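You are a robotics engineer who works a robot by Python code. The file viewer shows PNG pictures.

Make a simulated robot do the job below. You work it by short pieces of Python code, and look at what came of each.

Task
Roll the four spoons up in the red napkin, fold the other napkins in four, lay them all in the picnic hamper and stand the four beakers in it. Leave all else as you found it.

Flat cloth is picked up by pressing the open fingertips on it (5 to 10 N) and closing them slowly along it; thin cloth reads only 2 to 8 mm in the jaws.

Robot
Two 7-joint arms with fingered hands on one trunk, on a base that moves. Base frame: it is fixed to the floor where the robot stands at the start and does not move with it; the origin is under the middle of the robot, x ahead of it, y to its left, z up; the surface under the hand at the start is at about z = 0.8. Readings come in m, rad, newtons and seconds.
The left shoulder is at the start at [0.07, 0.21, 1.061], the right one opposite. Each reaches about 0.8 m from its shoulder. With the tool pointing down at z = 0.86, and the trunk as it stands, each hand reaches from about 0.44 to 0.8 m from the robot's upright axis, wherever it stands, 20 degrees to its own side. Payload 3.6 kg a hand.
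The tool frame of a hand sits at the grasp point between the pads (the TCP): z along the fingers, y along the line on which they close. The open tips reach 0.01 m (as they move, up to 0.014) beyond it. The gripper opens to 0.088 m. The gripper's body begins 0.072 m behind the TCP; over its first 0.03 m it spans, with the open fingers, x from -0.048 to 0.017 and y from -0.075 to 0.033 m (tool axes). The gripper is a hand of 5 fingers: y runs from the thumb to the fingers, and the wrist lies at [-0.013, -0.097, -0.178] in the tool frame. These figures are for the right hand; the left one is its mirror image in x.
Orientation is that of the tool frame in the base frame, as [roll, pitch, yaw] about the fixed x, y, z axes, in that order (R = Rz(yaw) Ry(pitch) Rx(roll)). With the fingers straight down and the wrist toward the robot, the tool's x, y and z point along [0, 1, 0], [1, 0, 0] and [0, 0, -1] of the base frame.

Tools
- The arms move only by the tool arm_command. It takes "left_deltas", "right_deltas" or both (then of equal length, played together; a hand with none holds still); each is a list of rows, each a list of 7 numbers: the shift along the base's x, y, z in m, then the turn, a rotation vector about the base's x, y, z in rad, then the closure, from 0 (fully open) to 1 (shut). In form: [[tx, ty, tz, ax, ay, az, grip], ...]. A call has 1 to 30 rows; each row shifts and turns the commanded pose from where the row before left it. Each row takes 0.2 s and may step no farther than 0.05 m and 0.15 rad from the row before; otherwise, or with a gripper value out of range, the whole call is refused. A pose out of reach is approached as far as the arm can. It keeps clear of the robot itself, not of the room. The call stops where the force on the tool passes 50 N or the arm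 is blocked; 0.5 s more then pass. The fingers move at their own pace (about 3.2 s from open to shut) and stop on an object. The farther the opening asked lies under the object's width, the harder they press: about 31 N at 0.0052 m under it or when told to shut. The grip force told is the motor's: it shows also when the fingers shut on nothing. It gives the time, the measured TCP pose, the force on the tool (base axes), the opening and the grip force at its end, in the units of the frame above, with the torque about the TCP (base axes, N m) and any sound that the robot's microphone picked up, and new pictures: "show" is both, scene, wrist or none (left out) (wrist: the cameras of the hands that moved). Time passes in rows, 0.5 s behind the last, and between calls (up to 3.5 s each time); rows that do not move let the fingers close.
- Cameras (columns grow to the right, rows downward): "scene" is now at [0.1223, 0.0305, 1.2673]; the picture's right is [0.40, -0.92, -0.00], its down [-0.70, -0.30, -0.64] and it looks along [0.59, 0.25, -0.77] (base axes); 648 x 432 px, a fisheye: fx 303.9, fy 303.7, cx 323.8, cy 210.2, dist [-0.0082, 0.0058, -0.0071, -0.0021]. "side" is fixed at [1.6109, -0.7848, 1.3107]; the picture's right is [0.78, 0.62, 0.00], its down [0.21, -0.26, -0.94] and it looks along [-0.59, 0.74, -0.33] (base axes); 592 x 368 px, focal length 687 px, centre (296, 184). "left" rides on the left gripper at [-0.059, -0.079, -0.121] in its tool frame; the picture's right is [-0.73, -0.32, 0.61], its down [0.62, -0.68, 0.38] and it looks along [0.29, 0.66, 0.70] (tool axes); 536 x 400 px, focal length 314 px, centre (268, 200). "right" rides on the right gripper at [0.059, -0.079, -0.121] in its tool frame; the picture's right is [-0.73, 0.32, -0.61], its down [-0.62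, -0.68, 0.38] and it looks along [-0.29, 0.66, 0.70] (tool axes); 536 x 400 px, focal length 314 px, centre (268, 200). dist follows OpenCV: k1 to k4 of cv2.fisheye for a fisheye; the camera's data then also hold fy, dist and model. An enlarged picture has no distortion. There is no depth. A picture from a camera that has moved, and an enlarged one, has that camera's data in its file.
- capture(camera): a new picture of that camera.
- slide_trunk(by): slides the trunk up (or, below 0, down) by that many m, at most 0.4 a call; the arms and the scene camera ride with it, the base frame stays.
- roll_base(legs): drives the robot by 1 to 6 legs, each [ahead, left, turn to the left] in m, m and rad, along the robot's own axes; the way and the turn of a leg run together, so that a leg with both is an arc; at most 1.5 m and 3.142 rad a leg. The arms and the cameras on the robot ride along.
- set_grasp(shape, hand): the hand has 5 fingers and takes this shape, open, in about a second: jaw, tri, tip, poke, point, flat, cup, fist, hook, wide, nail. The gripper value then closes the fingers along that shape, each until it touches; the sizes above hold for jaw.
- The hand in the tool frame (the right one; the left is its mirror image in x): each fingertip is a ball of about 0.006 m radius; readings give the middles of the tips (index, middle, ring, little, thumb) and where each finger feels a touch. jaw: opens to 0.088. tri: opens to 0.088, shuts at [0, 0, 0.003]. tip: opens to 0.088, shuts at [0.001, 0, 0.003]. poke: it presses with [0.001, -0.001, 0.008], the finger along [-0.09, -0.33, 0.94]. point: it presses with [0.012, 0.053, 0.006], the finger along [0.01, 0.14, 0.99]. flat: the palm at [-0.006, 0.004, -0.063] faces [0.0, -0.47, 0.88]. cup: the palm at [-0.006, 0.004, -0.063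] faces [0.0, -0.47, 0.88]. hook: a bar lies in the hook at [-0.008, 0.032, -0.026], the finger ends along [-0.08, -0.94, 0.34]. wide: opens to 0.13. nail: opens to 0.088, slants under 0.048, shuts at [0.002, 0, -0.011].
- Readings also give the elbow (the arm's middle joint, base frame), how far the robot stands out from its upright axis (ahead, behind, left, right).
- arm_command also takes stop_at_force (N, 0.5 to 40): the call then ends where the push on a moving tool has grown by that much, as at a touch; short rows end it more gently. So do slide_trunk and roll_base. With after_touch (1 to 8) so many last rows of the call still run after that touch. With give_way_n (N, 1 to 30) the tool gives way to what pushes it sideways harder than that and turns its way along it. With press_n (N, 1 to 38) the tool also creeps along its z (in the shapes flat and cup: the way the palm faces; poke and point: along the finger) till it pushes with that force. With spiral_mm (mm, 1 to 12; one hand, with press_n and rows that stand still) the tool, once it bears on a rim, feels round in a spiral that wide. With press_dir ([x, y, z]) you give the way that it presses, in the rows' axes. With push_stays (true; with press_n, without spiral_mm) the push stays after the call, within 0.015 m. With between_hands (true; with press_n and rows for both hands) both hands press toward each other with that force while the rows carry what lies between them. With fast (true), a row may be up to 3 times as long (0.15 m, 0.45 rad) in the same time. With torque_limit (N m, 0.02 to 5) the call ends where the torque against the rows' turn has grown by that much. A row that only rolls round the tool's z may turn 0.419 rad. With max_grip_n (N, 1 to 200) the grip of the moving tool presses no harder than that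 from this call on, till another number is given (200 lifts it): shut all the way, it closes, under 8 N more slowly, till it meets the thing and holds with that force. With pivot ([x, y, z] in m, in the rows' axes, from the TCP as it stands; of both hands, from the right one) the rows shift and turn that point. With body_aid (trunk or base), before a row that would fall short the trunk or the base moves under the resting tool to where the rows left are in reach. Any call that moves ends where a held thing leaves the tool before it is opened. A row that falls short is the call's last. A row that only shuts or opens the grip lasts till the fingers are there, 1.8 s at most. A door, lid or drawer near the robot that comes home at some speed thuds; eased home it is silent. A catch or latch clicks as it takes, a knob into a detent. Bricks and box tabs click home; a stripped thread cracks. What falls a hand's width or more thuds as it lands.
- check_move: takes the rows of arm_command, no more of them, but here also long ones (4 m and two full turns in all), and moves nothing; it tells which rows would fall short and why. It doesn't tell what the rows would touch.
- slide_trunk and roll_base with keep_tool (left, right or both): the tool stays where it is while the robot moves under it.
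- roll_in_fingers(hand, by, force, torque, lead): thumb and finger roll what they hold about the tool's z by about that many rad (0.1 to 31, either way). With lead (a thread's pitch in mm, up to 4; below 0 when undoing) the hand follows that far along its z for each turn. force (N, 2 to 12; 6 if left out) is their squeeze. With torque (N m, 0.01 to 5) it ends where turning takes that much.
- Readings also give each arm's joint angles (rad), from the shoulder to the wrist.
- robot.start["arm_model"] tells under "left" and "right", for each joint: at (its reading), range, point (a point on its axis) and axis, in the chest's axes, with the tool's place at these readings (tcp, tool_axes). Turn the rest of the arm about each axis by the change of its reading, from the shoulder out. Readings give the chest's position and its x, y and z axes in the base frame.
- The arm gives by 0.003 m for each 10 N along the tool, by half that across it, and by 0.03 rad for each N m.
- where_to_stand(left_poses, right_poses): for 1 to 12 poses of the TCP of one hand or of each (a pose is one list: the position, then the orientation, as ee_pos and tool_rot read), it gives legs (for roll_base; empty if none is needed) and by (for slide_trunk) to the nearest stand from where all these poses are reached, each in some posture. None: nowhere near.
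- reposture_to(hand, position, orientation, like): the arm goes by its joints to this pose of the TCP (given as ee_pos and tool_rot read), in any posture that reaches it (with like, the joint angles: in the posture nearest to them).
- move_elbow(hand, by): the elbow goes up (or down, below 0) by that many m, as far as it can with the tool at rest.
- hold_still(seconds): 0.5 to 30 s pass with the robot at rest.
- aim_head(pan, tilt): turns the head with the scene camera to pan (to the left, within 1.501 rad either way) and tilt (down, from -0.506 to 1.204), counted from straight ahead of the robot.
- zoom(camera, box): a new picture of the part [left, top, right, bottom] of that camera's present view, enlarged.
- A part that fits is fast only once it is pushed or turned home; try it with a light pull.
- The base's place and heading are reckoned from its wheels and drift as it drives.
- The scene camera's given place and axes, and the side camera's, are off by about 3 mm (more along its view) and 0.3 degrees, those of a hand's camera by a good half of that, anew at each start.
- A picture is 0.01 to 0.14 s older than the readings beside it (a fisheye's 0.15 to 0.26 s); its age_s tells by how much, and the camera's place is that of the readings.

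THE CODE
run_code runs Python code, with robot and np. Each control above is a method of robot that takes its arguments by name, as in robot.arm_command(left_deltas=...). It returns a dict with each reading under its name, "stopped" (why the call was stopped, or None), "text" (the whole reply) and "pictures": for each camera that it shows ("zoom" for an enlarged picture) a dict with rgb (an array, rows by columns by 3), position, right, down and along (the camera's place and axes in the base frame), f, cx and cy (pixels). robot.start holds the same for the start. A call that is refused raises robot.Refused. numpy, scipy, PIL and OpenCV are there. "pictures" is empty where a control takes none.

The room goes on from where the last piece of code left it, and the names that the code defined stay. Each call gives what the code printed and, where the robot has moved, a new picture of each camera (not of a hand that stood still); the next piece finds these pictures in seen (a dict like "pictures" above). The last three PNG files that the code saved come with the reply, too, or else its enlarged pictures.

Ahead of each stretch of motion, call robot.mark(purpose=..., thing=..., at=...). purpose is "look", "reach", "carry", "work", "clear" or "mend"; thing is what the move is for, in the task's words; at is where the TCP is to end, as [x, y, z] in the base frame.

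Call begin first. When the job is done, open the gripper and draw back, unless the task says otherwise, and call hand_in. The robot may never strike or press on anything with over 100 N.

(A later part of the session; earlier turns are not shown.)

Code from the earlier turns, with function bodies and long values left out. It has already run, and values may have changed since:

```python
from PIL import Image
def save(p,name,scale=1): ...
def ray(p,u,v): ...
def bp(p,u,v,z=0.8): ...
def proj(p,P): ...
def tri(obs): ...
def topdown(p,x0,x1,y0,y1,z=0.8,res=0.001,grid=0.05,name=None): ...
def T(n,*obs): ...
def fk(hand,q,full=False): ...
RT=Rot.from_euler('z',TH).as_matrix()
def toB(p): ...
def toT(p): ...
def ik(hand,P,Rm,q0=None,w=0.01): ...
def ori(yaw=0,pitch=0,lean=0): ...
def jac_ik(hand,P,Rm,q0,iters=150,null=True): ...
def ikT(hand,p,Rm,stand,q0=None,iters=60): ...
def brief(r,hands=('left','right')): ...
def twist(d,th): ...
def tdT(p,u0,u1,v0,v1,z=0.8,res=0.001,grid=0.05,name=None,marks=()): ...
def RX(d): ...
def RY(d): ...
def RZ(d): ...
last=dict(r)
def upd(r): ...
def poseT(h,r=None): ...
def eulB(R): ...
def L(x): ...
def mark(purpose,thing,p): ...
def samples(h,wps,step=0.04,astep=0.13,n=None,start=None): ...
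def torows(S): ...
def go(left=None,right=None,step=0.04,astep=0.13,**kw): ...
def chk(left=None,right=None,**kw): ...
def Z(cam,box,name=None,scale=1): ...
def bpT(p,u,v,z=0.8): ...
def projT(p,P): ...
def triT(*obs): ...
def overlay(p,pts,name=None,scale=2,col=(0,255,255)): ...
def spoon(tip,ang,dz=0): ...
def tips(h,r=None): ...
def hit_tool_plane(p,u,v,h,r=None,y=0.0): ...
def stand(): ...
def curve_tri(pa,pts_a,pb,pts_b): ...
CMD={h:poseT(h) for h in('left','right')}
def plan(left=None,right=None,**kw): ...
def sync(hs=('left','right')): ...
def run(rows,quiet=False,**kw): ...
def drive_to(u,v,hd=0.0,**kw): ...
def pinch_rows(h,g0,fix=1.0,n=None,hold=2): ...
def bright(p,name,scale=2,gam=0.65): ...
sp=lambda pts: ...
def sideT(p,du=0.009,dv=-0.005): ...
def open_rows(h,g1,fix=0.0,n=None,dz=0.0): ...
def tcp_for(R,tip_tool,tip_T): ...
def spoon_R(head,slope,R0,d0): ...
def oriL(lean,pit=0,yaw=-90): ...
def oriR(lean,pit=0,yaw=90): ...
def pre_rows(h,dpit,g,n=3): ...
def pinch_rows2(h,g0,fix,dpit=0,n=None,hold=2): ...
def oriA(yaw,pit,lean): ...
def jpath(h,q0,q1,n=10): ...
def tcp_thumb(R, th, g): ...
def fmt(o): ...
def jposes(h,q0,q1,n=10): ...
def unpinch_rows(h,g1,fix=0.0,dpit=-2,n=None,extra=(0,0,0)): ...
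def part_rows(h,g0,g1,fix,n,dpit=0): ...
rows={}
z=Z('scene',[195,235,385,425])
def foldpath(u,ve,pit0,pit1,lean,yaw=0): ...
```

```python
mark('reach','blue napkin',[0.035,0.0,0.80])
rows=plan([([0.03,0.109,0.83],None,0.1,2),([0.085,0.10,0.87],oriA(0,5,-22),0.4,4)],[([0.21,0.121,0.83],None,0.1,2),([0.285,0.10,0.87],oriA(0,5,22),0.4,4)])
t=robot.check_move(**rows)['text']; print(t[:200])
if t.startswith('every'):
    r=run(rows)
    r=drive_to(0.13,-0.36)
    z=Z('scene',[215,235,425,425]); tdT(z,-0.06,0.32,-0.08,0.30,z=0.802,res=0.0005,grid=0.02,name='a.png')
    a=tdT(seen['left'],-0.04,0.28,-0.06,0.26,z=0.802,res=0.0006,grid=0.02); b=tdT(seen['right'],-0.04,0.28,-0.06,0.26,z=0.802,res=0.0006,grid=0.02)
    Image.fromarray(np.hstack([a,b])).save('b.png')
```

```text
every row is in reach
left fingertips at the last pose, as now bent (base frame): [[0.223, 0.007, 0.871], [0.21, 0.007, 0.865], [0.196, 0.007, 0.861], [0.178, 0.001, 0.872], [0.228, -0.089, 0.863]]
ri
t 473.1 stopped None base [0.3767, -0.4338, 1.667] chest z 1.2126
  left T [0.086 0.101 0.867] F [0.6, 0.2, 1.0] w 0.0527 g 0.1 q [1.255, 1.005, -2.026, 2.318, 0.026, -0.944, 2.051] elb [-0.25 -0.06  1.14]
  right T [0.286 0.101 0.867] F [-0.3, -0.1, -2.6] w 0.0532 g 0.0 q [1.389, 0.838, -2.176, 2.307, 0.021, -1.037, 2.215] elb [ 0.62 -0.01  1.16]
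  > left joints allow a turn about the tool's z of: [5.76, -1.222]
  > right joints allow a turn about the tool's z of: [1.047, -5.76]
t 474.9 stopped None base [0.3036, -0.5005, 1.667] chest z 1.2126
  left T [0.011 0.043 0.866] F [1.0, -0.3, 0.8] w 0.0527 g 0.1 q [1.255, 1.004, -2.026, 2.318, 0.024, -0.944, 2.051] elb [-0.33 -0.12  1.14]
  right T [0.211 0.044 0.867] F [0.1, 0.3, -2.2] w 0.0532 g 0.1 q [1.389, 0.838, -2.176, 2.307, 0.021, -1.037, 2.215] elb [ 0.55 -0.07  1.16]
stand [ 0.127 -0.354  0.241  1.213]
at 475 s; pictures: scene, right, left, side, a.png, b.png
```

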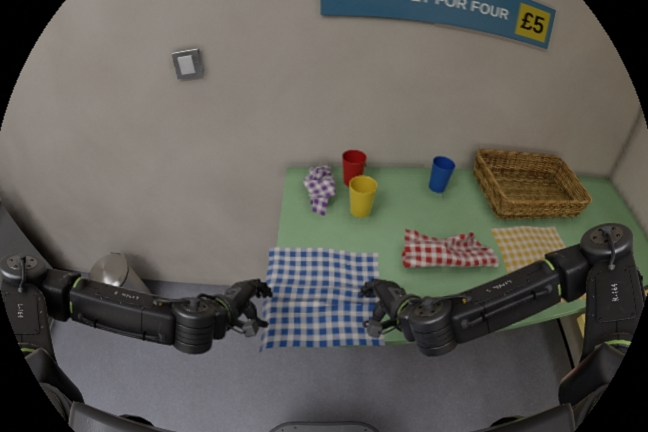

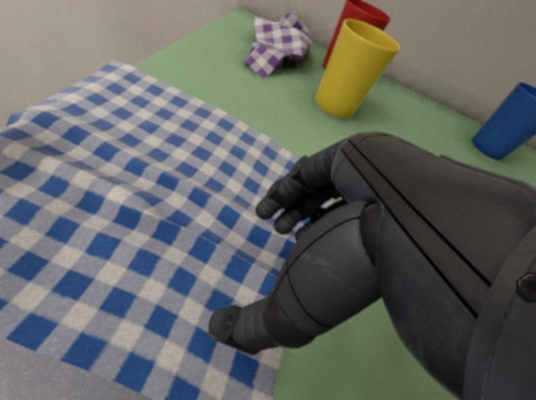

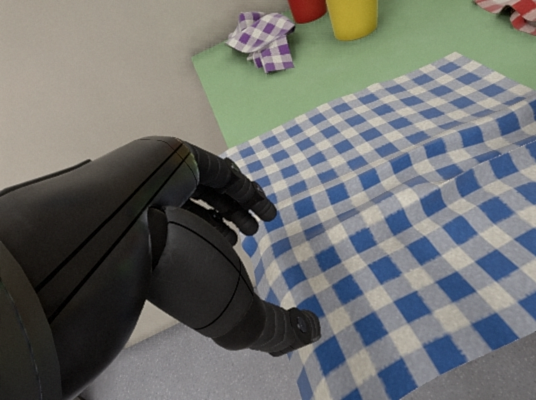

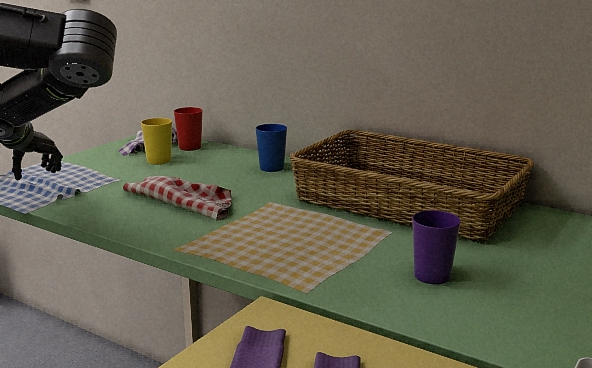

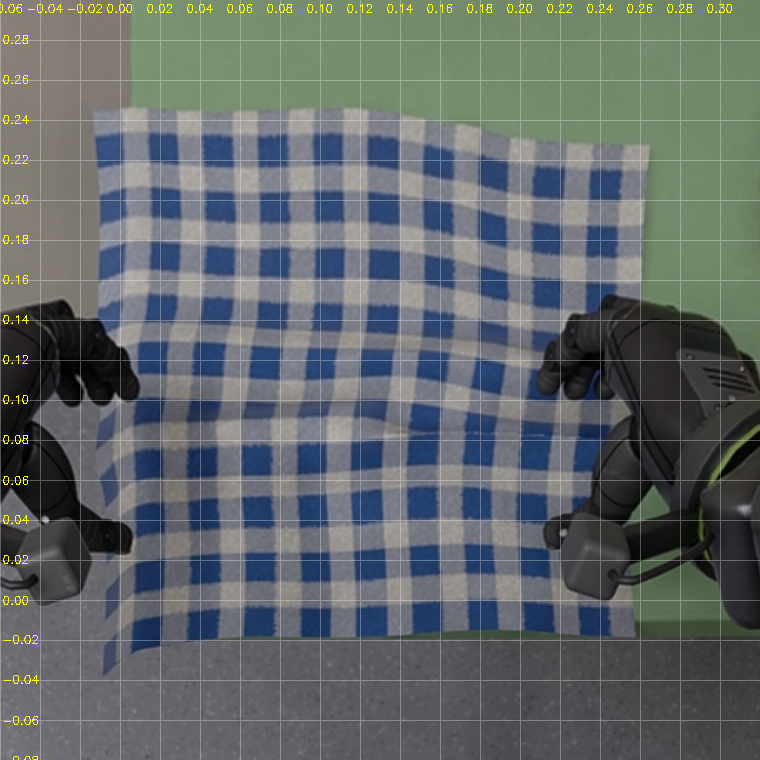

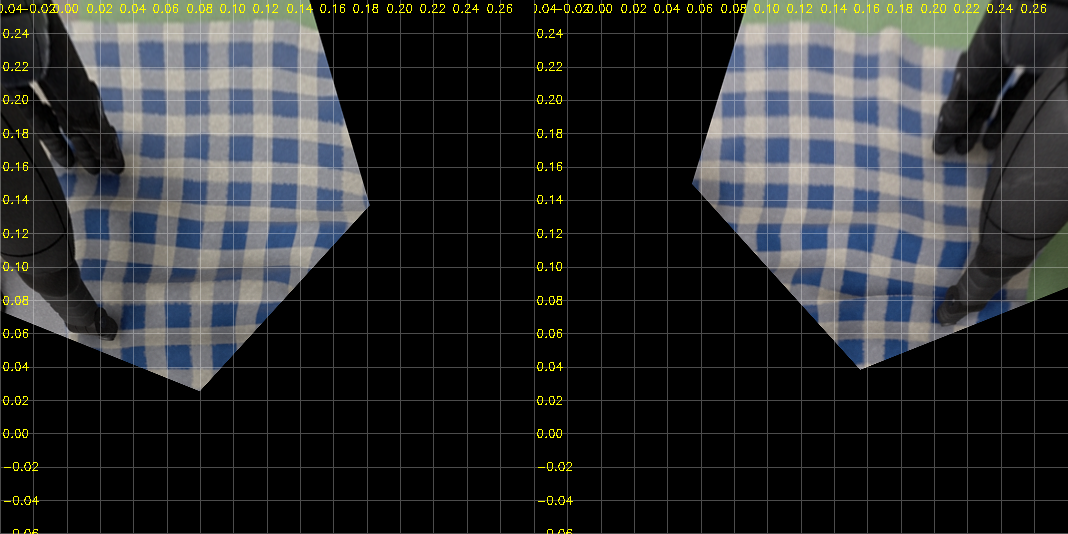

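```python
def tipT(h,g):
    s=1 if h=='right' else -1; y=0.0495-0.0435*g
    return np.array([[0.005*s,y,0.003],[-0.009*s,y,0.003],[-0.023*s,y,0.0],[-0.036*s,y,-0.012],[0,-(0.05-0.043*g),0.002]])
def tcp_low(h,R,g,u,vmid,zc=0.8075):
    """TCP so that thumb is at u, middle finger at vmid, and the lowest finger centre at zc"""
    t=tipT(h,g)@R.T
    return np.array([u-t[4,0],vmid-t[1,1],zc-t[:4,2].min()])
RL=oriA(0,42,-22); RR=oriA(0,42,22)
pL=tcp_low('left',RL,0.6,0.034,0.002); pR=tcp_low('right',RR,0.6,0.212,0.004)
for h,p,R in(('left',pL,RL),('right',pR,RR)): print(h,p.round(4)); print((p+tipT(h,0.6)@R.T).round(4))
WL=[(pL+[0,-0.004,0.035],RL,0.6,7),(pL+[0,0,0.012],None,None,2)]
WR=[(pR+[0,-0.004,0.035],RR,0.6,7),(pR+[0,0,0.012],None,None,2)]
rows=plan(WL,WR); print(robot.check_move(**rows)['text'][:500])
```

```text
left [ 0.033 -0.019  0.798]
[[ 0.039 -0.002  0.813]
 [ 0.026  0.002  0.809]
 [ 0.012  0.004  0.807]
 [-0.005 -0.001  0.812]
 [ 0.034 -0.036  0.781]]
right [ 0.213 -0.018  0.798]
[[ 0.207  0.001  0.813]
 [ 0.22   0.004  0.809]
 [ 0.234  0.006  0.807]
 [ 0.251  0.002  0.812]
 [ 0.212 -0.034  0.781]]
every row is in reach
left fingertips at the last pose, as now bent (base frame): [[0.183, -0.143, 0.831], [0.17, -0.141, 0.827], [0.156, -0.14, 0.826], [0.14, -0.143, 0.831], [0.183, -0.19, 0.786]]
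right fingertips at the last pose, as now bent (base frame): [[0.352, -0.125, 0.831], [0.364, -0.119, 0.827], [0.378, -0.116, 0.825], [0.394, -0.118, 0.83], [0.361, -0.172, 0.786]]
at 475 s; pictures: scene, side
```

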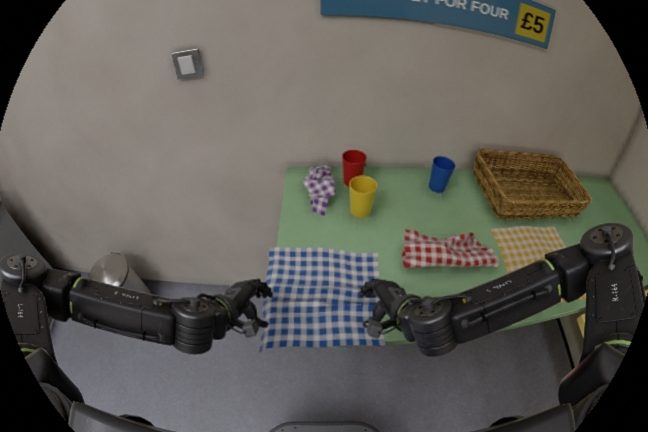

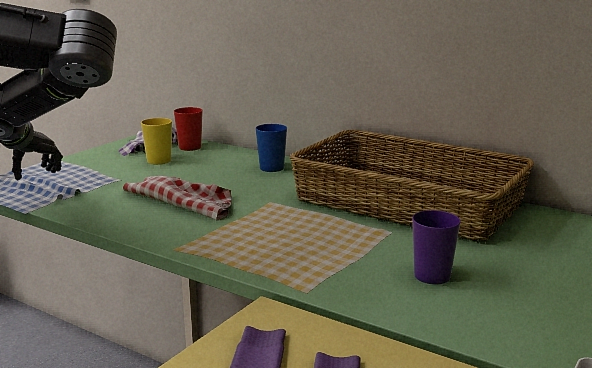

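```python
r=run(rows)
pl=robot.capture(camera='left')['pictures']['left']; pr=robot.capture(camera='right')['pictures']['right']
a=tdT(pl,-0.03,0.15,-0.06,0.10,z=0.802,res=0.00035,grid=0.01); b=tdT(pr,0.10,0.28,-0.06,0.10,z=0.802,res=0.00035,grid=0.01)
Image.fromarray(np.hstack([a,b])).save('b.png')
bright(Z('side',[0,170,70,230]),'a.png',1.5)
for h in ('left','right'): print(tips(h).round(4))
```

```text
t 477.4 stopped None base [0.3036, -0.5005, 1.667] chest z 1.2124
  left T [ 0.033 -0.02   0.811] F [2.7, 1.8, 2.0] w 0.0362 g 0.0 q [0.403, 0.873, -1.758, 2.053, -1.271, -1.236, 2.243] elb [-0.3  -0.21  1.01]
  right T [ 0.212 -0.018  0.811] F [-1.2, -0.5, -1.3] w 0.0356 g 0.1 q [0.473, 0.84, -1.834, 2.046, -1.236, -1.286, 2.244] elb [ 0.55 -0.19  1.01]
  > left joints allow a turn about the tool's z of: [4.189, -1.92]
  > right joints allow a turn about the tool's z of: [1.92, -1.745]
[[ 0.039 -0.002  0.827]
 [ 0.026  0.002  0.822]
 [ 0.012  0.004  0.821]
 [-0.004  0.001  0.825]
 [ 0.034 -0.037  0.793]]
[[ 0.206 -0.     0.826]
 [ 0.22   0.003  0.821]
 [ 0.233  0.006  0.819]
 [ 0.25   0.004  0.825]
 [ 0.211 -0.035  0.793]]
at 477 s; pictures: scene, right, left, side, b.png, a.png
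```

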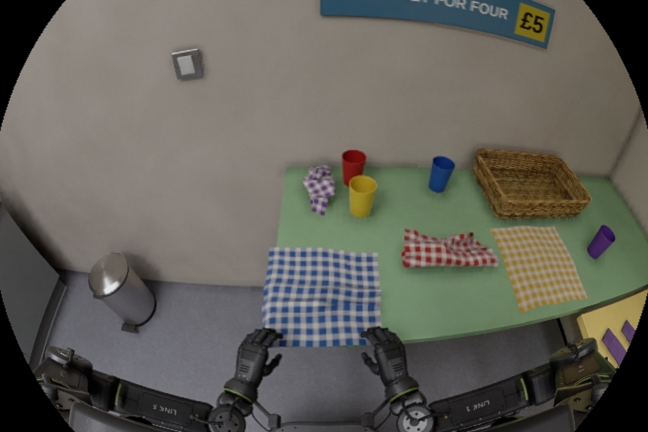

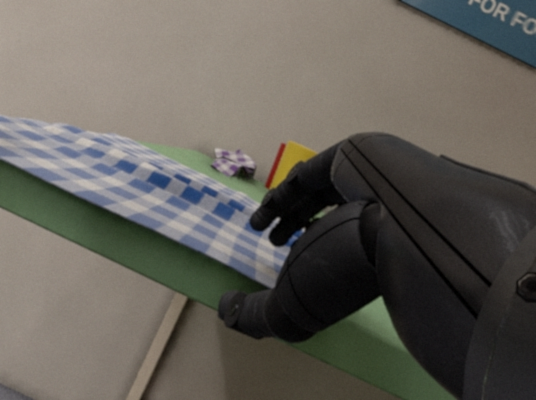

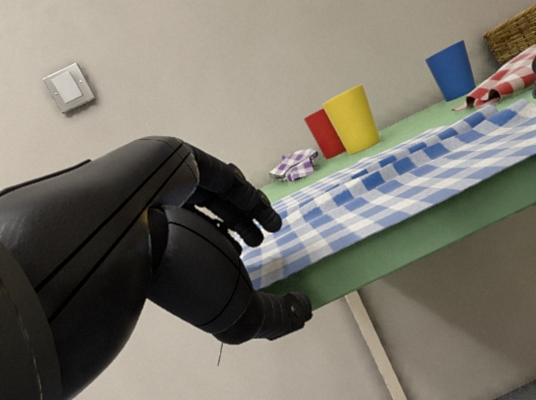

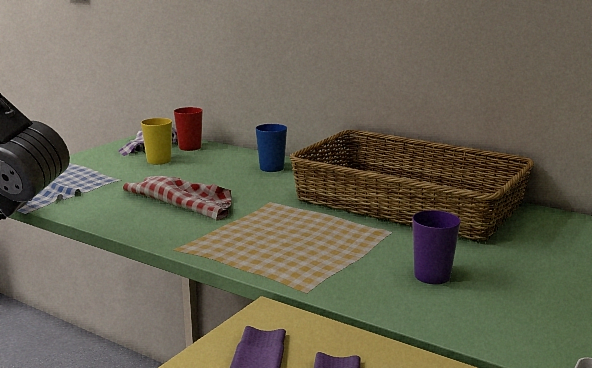

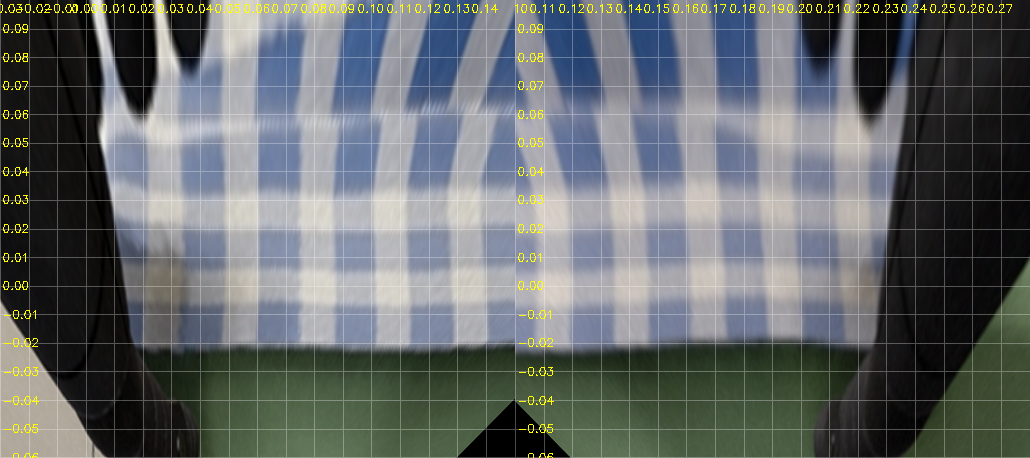

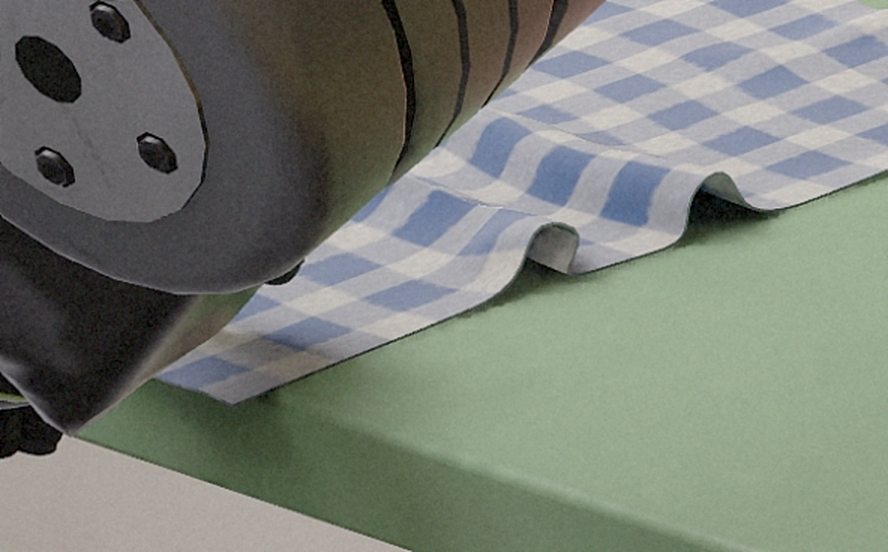

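```python
r=go([(pL+[0,0,0.0005],None,None,3)],[(pR+[0,0,0.0005],None,None,3)],quiet=True)
f0={h:np.array(last[h+'_contact_force']) for h in ('left','right')}; print(f0)
mark('work','blue napkin',pL+[0,-0.009,0])
d=L(np.r_[RT@np.array([0,-0.003,0]),0,0,0,0.6])
r=run({h+'_deltas':[[0,0,0,0,0,0,0.6]]*2+[d]*3 for h in ('left','right')},press_n=5,press_dir=[0,0,-1])
for h in ('left','right'): print(tips(h).round(4))
bright(Z('left',[190,150,420,360]),'a.png',1.3); bright(Z('right',[120,150,350,360]),'b.png',1.3)
```

```text
{'left': array([3.2, 2. , 2.5]), 'right': array([-1.1, -0.6, -1.4])}
t 480.4 stopped None base [0.3036, -0.5005, 1.667] chest z 1.2124
  left T [ 0.032 -0.029  0.797] F [2.7, 2.3, 2.3] w 0.0362 g 0.1 q [0.321, 0.859, -1.698, 2.005, -1.325, -1.211, 2.264] elb [-0.3  -0.22  1.  ]
  right T [ 0.212 -0.027  0.793] F [-1.8, 1.4, 4.9] w 0.0367 g 0.0 q [0.36, 0.826, -1.745, 1.981, -1.311, -1.243, 2.265] elb [ 0.54 -0.21  1.  ]
  > right_touch: [-, [-0.0126, 0.0256, 0.0108], [-0.0262, 0.0261, 0.0058], -, -]
  > left joints allow a turn about the tool's z of: [4.189, -1.92]
  > right joints allow a turn about the tool's z of: [1.92, -4.189]
[[ 0.039 -0.011  0.813]
 [ 0.026 -0.007  0.808]
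 [ 0.012 -0.005  0.807]
 [-0.005 -0.008  0.811]
 [ 0.033 -0.046  0.78 ]]
[[ 0.206 -0.01   0.809]
 [ 0.218 -0.003  0.805]
 [ 0.234 -0.001  0.805]
 [ 0.25  -0.005  0.808]
 [ 0.211 -0.044  0.776]]
at 480 s; pictures: scene, right, left, side, a.png, b.png
```

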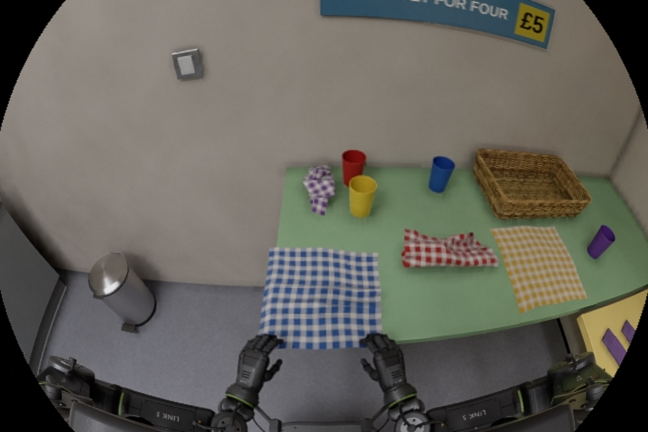

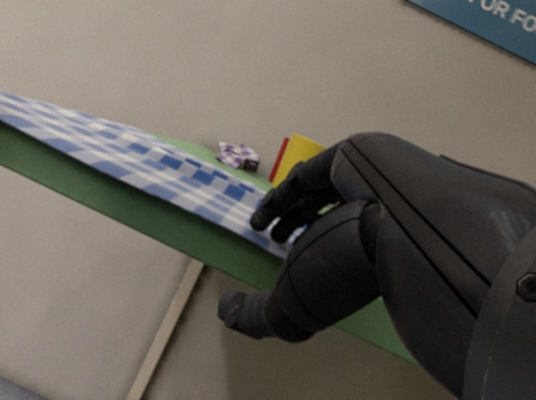

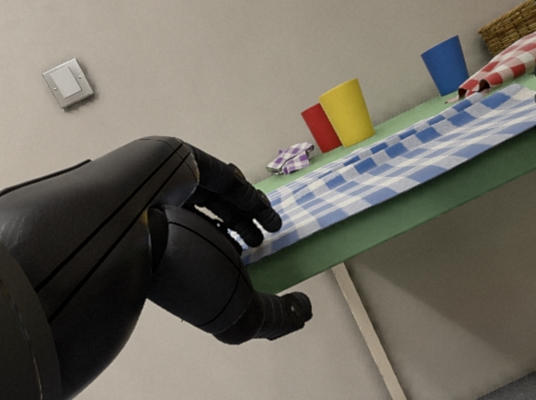

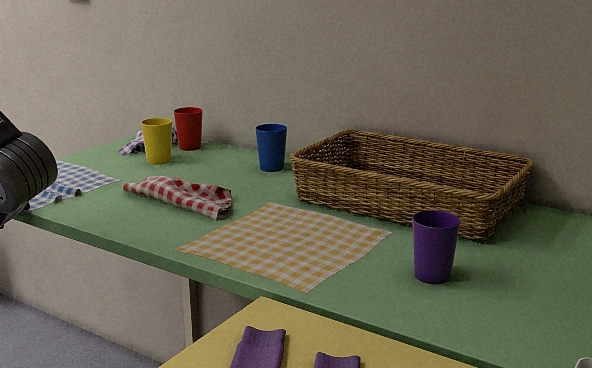

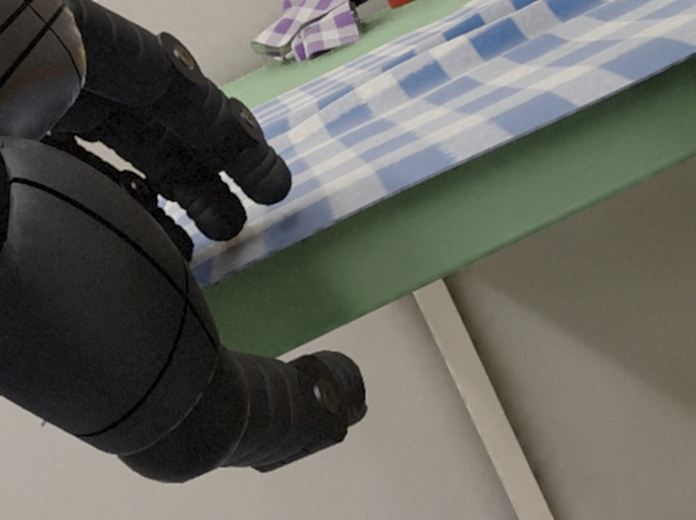

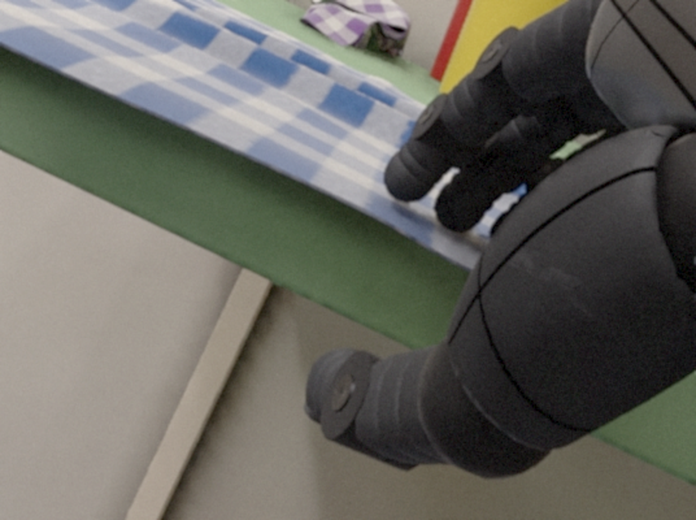

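```python
z=Z('scene',[230,290,410,400]); tdT(z,-0.05,0.29,-0.08,0.08,z=0.802,res=0.0003,grid=0.01,name='a.png')
pl=robot.capture(camera='left')['pictures']['left']; pr=robot.capture(camera='right')['pictures']['right']
a=tdT(pl,-0.03,0.15,-0.06,0.06,z=0.802,res=0.00035,grid=0.01); b=tdT(pr,0.10,0.28,-0.06,0.06,z=0.802,res=0.00035,grid=0.01)
Image.fromarray(np.hstack([a,b])).save('b.png')
```

```text
at 480 s; pictures: a.png, b.png
```

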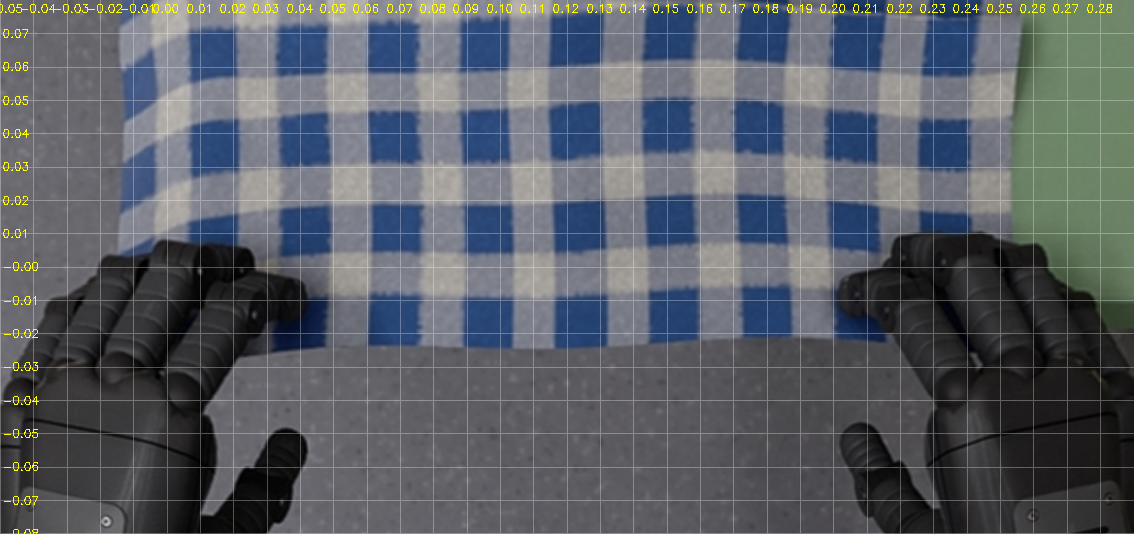

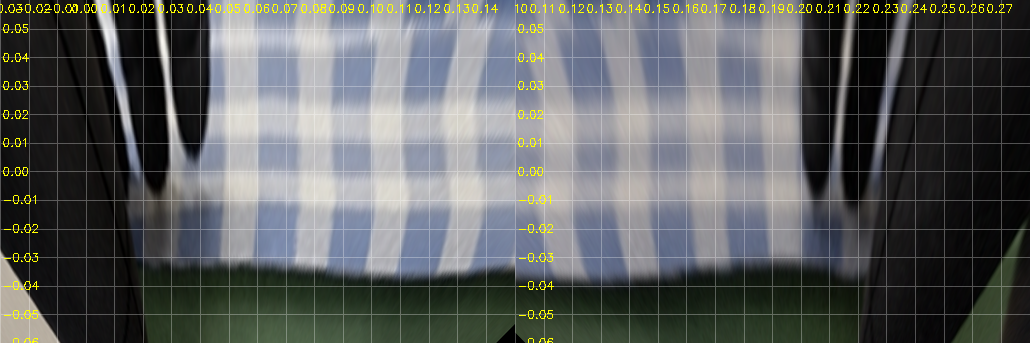

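```python
def close3(h,g0,g1,fix,n,extra=(0,0,0)):
    y=CMD[h][1][:,1]; d=RT@(y*fix*(g1-g0)*0.0435+np.array(extra,float))/n
    return [L(np.r_[d,0,0,0,g0+(g1-g0)*(i+1)/n]) for i in range(n)]
rows={'left_deltas':close3('left',0.6,0.85,1,5,(0,0.001,0))+close3('left',0.85,1,1,3,(0,0.002,0.004))+[[0,0,0,0,0,0,1]]*3,
      'right_deltas':close3('right',0.6,0.85,1,5,(0,0,0.002))+close3('right',0.85,1,1,3,(0,0.001,0.005))+[[0,0,0,0,0,0,1]]*3}
r=run(rows,max_grip_n=9)
for h in ('left','right'): print(tips(h).round(4))
bright(Z('left',[190,150,420,360]),'a.png',1.3); bright(Z('right',[120,150,350,360]),'b.png',1.3)
bright(Z('scene',[230,300,410,400]),'c.png',1.5)
```

```text
t 483.3 stopped None base [0.3036, -0.5005, 1.667] chest z 1.2129
  left T [ 0.033 -0.013  0.814] F [4.2, 2.3, 4.3] w 0.0 g 4.9 q [0.353, 0.88, -1.67, 2.053, -1.274, -1.18, 2.227] elb [-0.3  -0.22  1.01]
  right T [ 0.212 -0.013  0.811] F [-2.2, -0.7, 1.4] w 0.0 g 5.3 q [0.335, 0.853, -1.653, 2.04, -1.274, -1.18, 2.21] elb [ 0.55 -0.22  1.  ]
  > left_touch: [-, -, [0.0273, -0.0019, 0.0066], -, -]
  > right_touch: [-, -, [-0.0266, -0.0003, 0.0065], -, -]
  > left joints allow a turn about the tool's z of: [4.189, -1.92]
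  > right joints allow a turn about the tool's z of: [1.92, -4.363]
[[ 0.04  -0.011  0.815]
 [ 0.025 -0.009  0.808]
 [ 0.011 -0.008  0.806]
 [-0.003 -0.01   0.811]
 [ 0.034 -0.013  0.81 ]]
[[ 0.206 -0.009  0.812]
 [ 0.218 -0.006  0.807]
 [ 0.234 -0.005  0.806]
 [ 0.249 -0.011  0.808]
 [ 0.21  -0.016  0.804]]
at 483 s; pictures: scene, right, left, side, a.png, b.png, c.png
```

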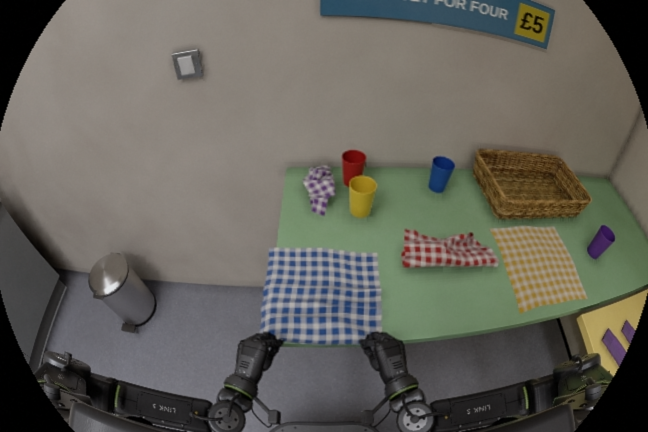

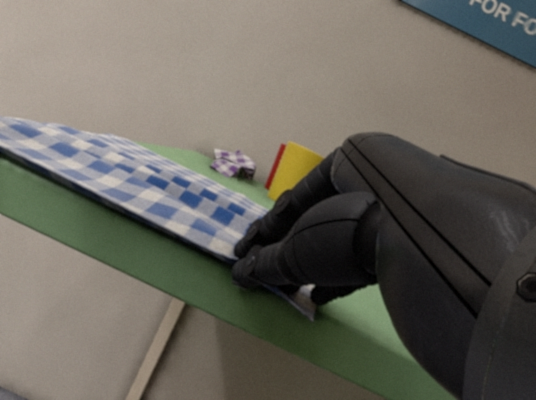

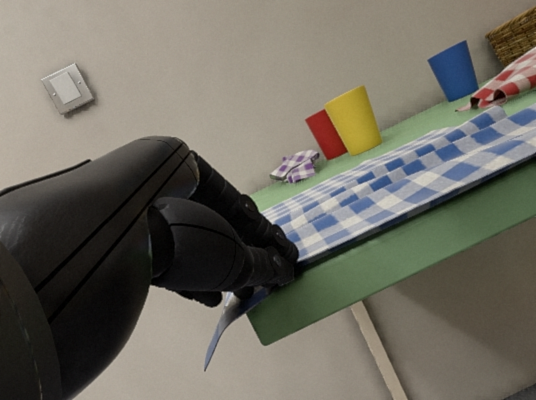

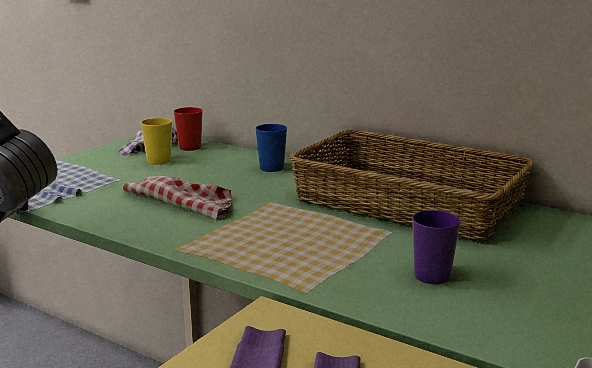

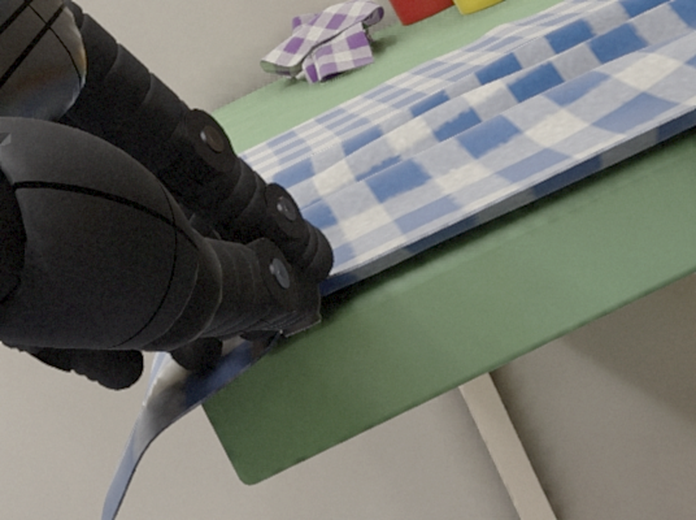

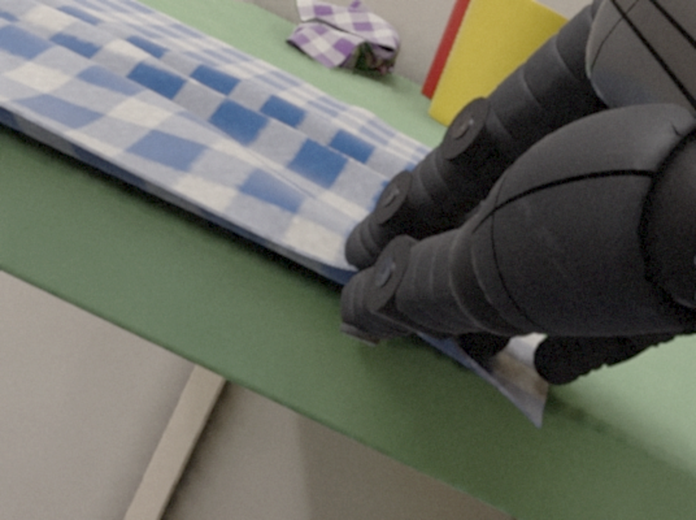

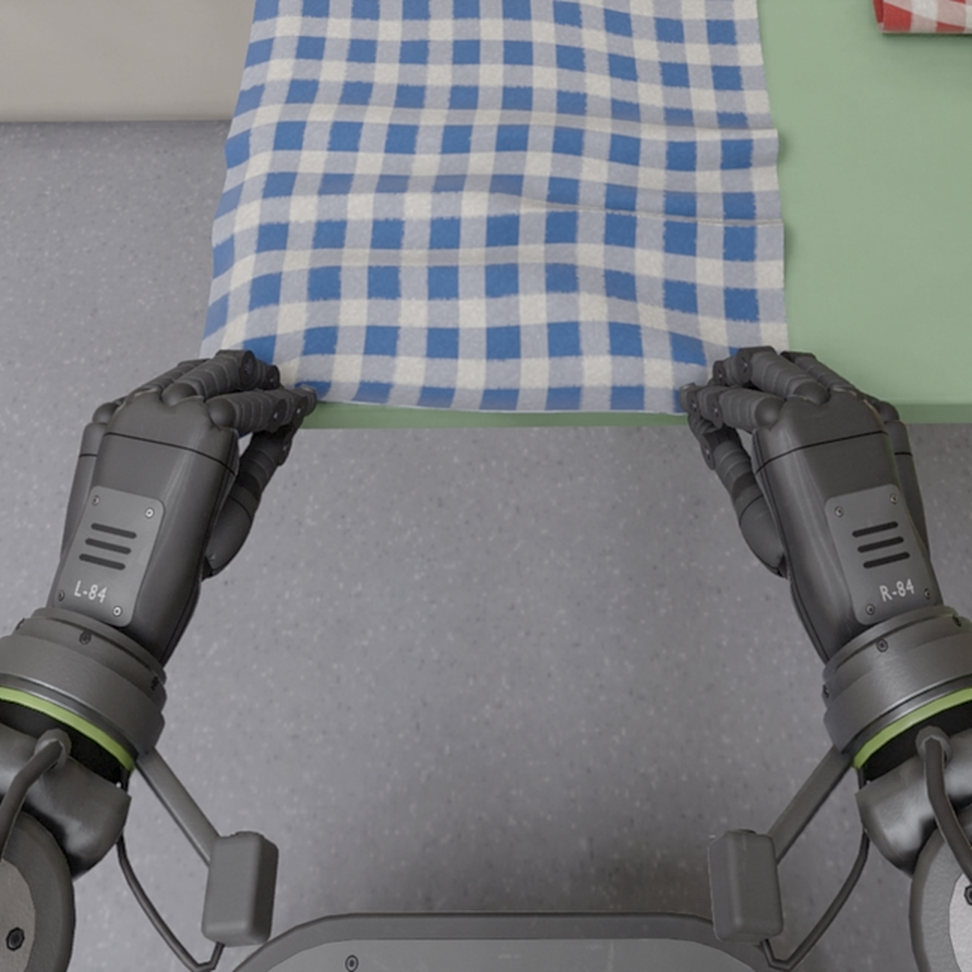

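```python
mark('work','blue napkin',[0.042,0.237,0.82])
WL=[([0.033,-0.006,0.827],oriA(0,38,-22),None,2),([0.034,0.022,0.857],oriA(0,25,-22),None,3)]
WR=[([0.212,-0.006,0.825],oriA(0,38,22),None,2),([0.213,0.022,0.856],oriA(0,25,22),None,3)]
rows=plan(WL,WR); t=robot.check_move(**rows)['text']; print(t[:100])
r=run(rows,max_grip_n=9)
bright(Z('scene',[230,230,410,400]),'c.png',1.3)
```

```text
every row is in reach
left fingertips at the last pose, as now bent (base frame): [[0.184, -0.123, 0
t 485.0 stopped None base [0.3036, -0.5005, 1.667] chest z 1.2128
  left T [0.034 0.022 0.857] F [1.9, 0.7, 1.5] w 0.0 g 3.6 q [0.531, 0.967, -1.553, 2.304, -0.63, -1.066, 1.948] elb [-0.32 -0.19  1.04]
  right T [0.213 0.021 0.854] F [-0.6, -0.6, -2.4] w 0.0 g 3.8 q [0.504, 0.944, -1.534, 2.293, -0.635, -1.08, 1.932] elb [ 0.57 -0.19  1.03]
  > left joints allow a turn about the tool's z of: [5.061, -1.047]
  > right joints allow a turn about the tool's z of: [1.047, -5.061]
at 485 s; pictures: scene, right, left, side, c.png
```

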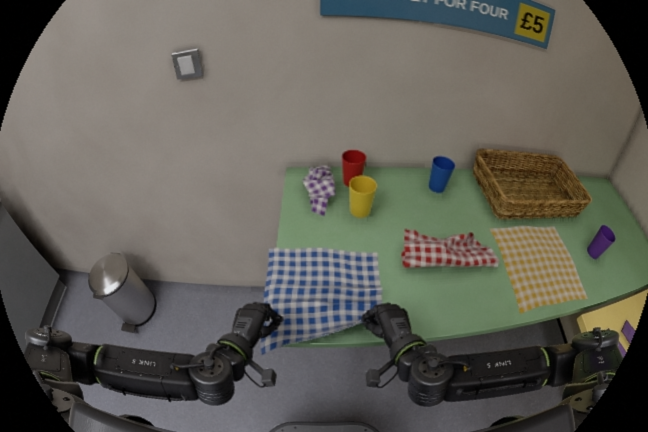

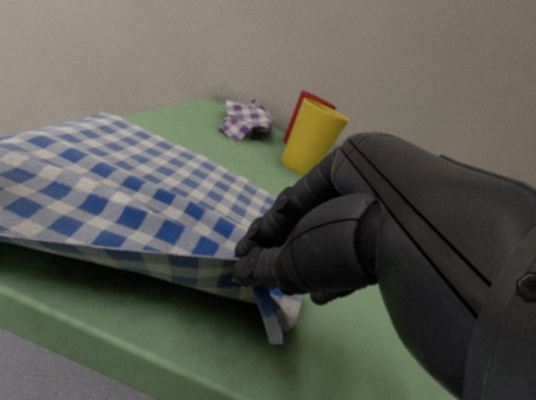

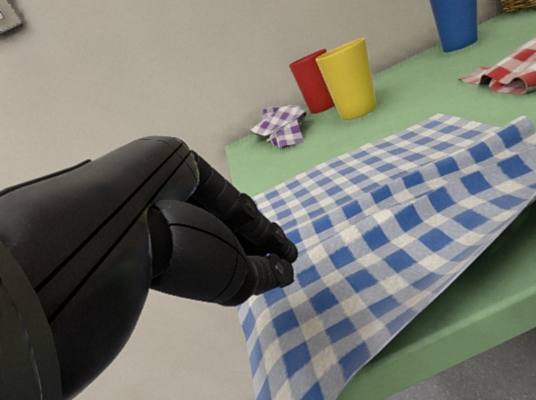

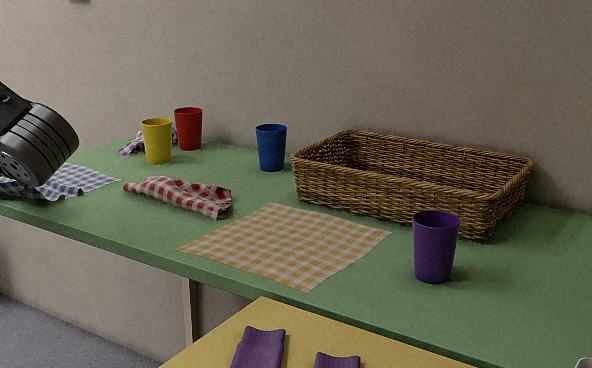

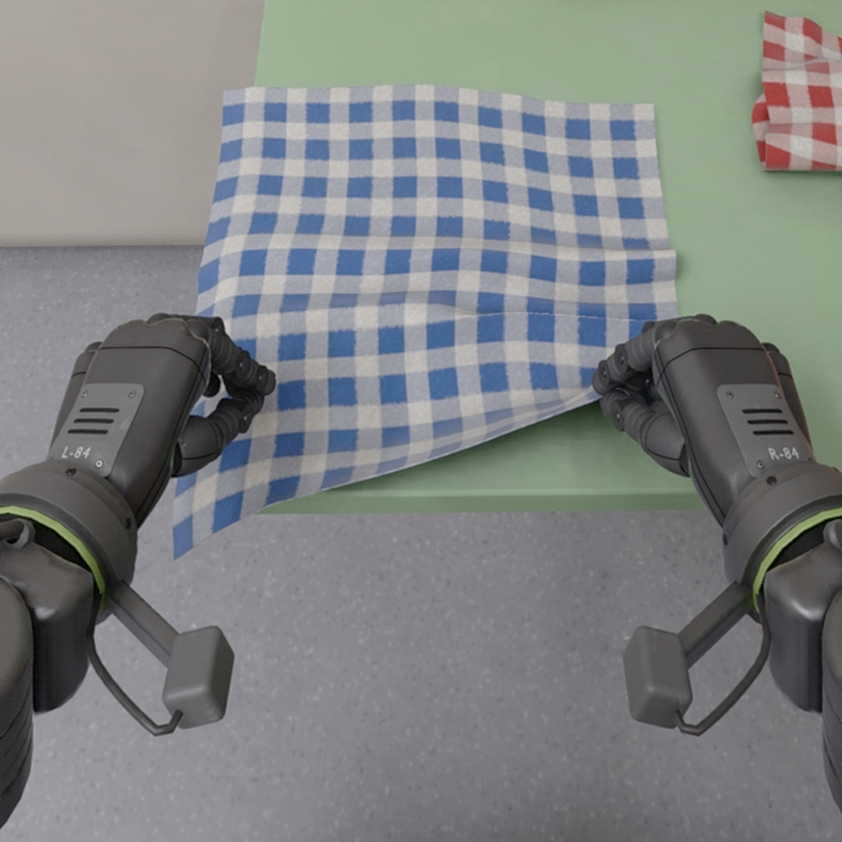

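```python
zs=Z('scene',[245,295,395,375]); bright(zs,'a.png',1.5,0.8)
pl=robot.capture(camera='left')['pictures']['left']; pr=robot.capture(camera='right')['pictures']['right']
bright(pl,'b.png',1.8,0.8); bright(pr,'c.png',1.8,0.8); print(zs['rgb'].shape)
```

```text
(648, 648, 3)
at 488 s; pictures: a.png, b.png, c.png
```

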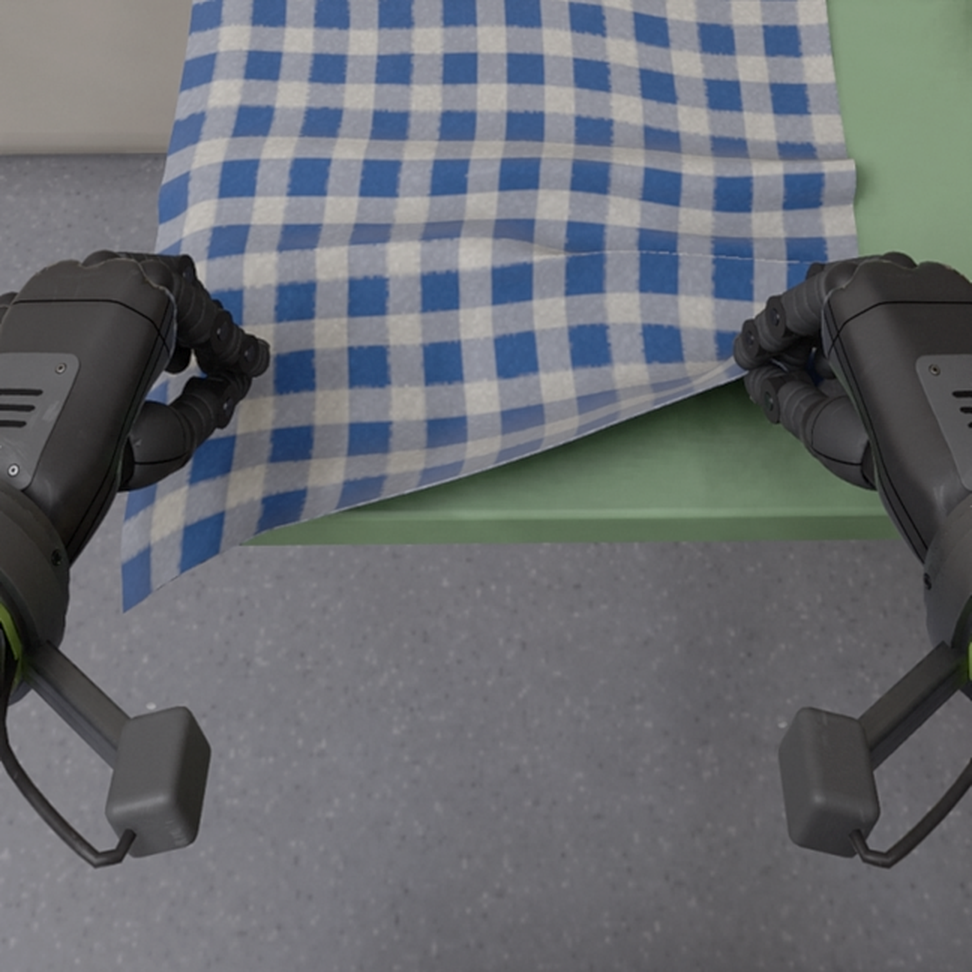

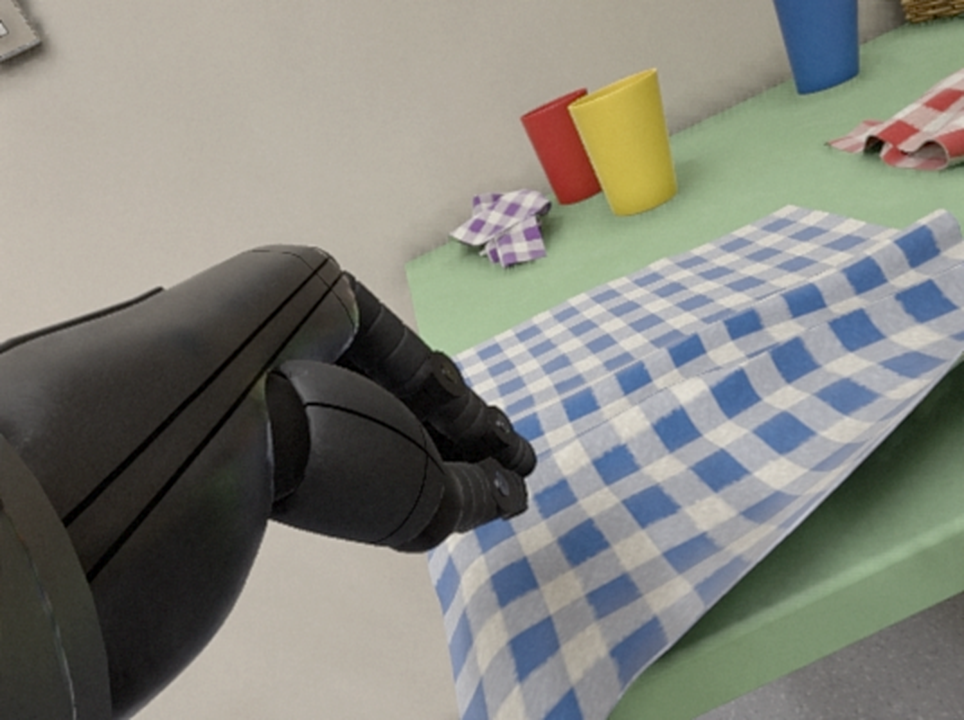

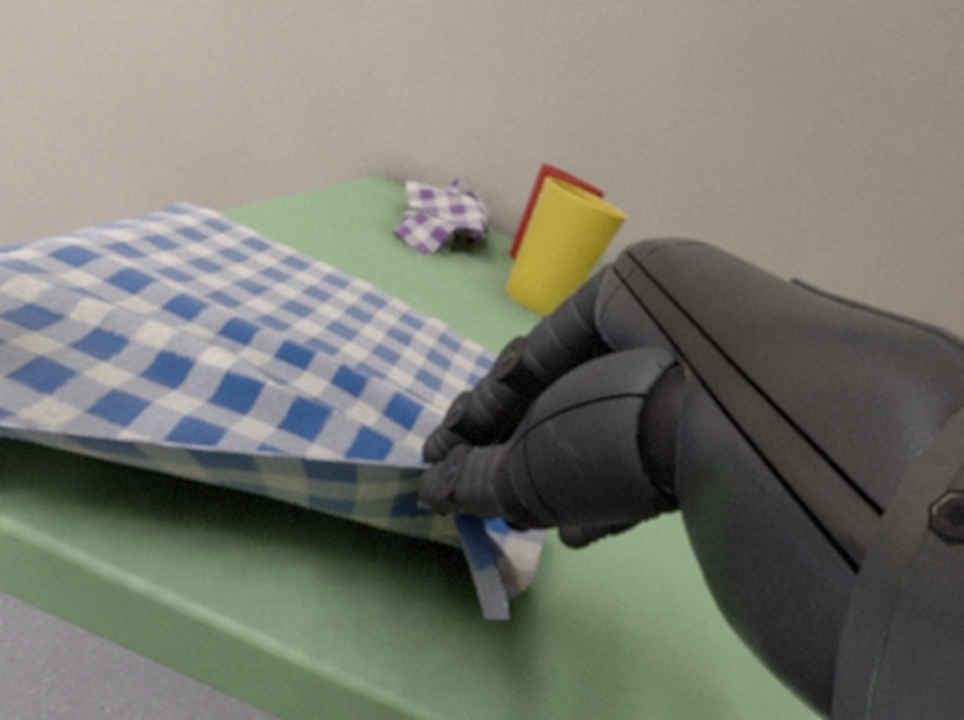

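```python
for a,b in [((278,527),(655,660)),((360,503),(722,597)),((440,483),(783,545))]:
    print(triT((zs,a[0]/1.5,a[1]/1.5),(pl,b[0]/1.8,b[1]/1.8)))
for a in [(123,612),(200,567),(240,545),(278,527)]: print(bpT(zs,a[0]/1.5,a[1]/1.5,0.802).round(4),bpT(zs,a[0]/1.5,a[1]/1.5,0.785).round(4))
print('table edge',bpT(zs,600/1.5,510/1.5,0.80),bpT(zs,600/1.5,541/1.5,0.77), bpT(pl,900/1.8,558/1.8,0.7985), bpT(pl,700/1.8,655/1.8,0.7985))
```

```text
(array([ 0.049, -0.022,  0.824]), array([0., 0.]))
(array([ 0.073, -0.01 ,  0.814]), array([0.002, 0.002]))
(array([0.099, 0.002, 0.805]), array([0.004, 0.004]))
[-0.003 -0.042  0.802] [-0.007 -0.037  0.785]
[ 0.021 -0.028  0.802] [ 0.018 -0.022  0.785]
[ 0.033 -0.021  0.802] [ 0.031 -0.015  0.785]
[ 0.046 -0.015  0.802] [ 0.044 -0.009  0.785]
table edge [ 0.157 -0.008  0.8  ] [ 0.158 -0.009  0.77 ] [ 0.119 -0.008  0.798] [ 0.061 -0.009  0.798]
at 488 s; pictures: none, as the robot has not moved
```

```python
def curve_tri(pa,ptsa,pb,ptsb,zs_=np.arange(0.77,0.96,0.0005)):
    """for each pixel in pa find the height at which it falls on the polyline ptsb in pb"""
    B=np.array(ptsb,float); B=np.concatenate([np.linspace(B[i],B[i+1],60) for i in range(len(B)-1)]); out=[]
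    for a in ptsa:
        P=np.array([bpT(pa,a[0],a[1],z) for z in zs_]); q=np.array([projT(pb,p) for p in P]).reshape(-1,2)
        d=np.linalg.norm(q[:,None]-B[None],axis=2).min(1); i=d.argmin(); out.append(np.r_[P[i],d[i]])
    return np.array(out)
A=np.array([(607,720),(628,688),(655,662),(700,618),(760,563),(830,495),(900,418),(960,358)])/1.8
Bs=np.array([(123,612),(200,567),(240,545),(278,527),(360,503),(440,483),(520,457),(600,430),(680,400),(745,375)])/1.5
print(curve_tri(pl,A,zs,Bs).round(4))
A=np.array([(2,428),(100,436),(200,445),(300,458),(400,466)])/1.8
print(curve_tri(pr,A,zs,Bs).round(4))
```

```text
[[ 0.034 -0.029  0.823  0.067]
 [ 0.041 -0.026  0.826  0.098]
 [ 0.049 -0.021  0.822  0.196]
 [ 0.062 -0.019  0.826  0.244]
 [ 0.081 -0.015  0.828  0.222]
 [ 0.102 -0.012  0.835  0.321]
 [ 0.125 -0.008  0.843  0.28 ]
 [ 0.146 -0.002  0.846  0.207]]
[[ 0.109 -0.008  0.829  0.338]
 [ 0.13  -0.003  0.836  0.198]
 [ 0.152  0.002  0.842  0.396]
 [ 0.174  0.008  0.846  0.403]
 [ 0.198  0.015  0.852  0.28 ]]
at 488 s; pictures: none, as the robot has not moved
```

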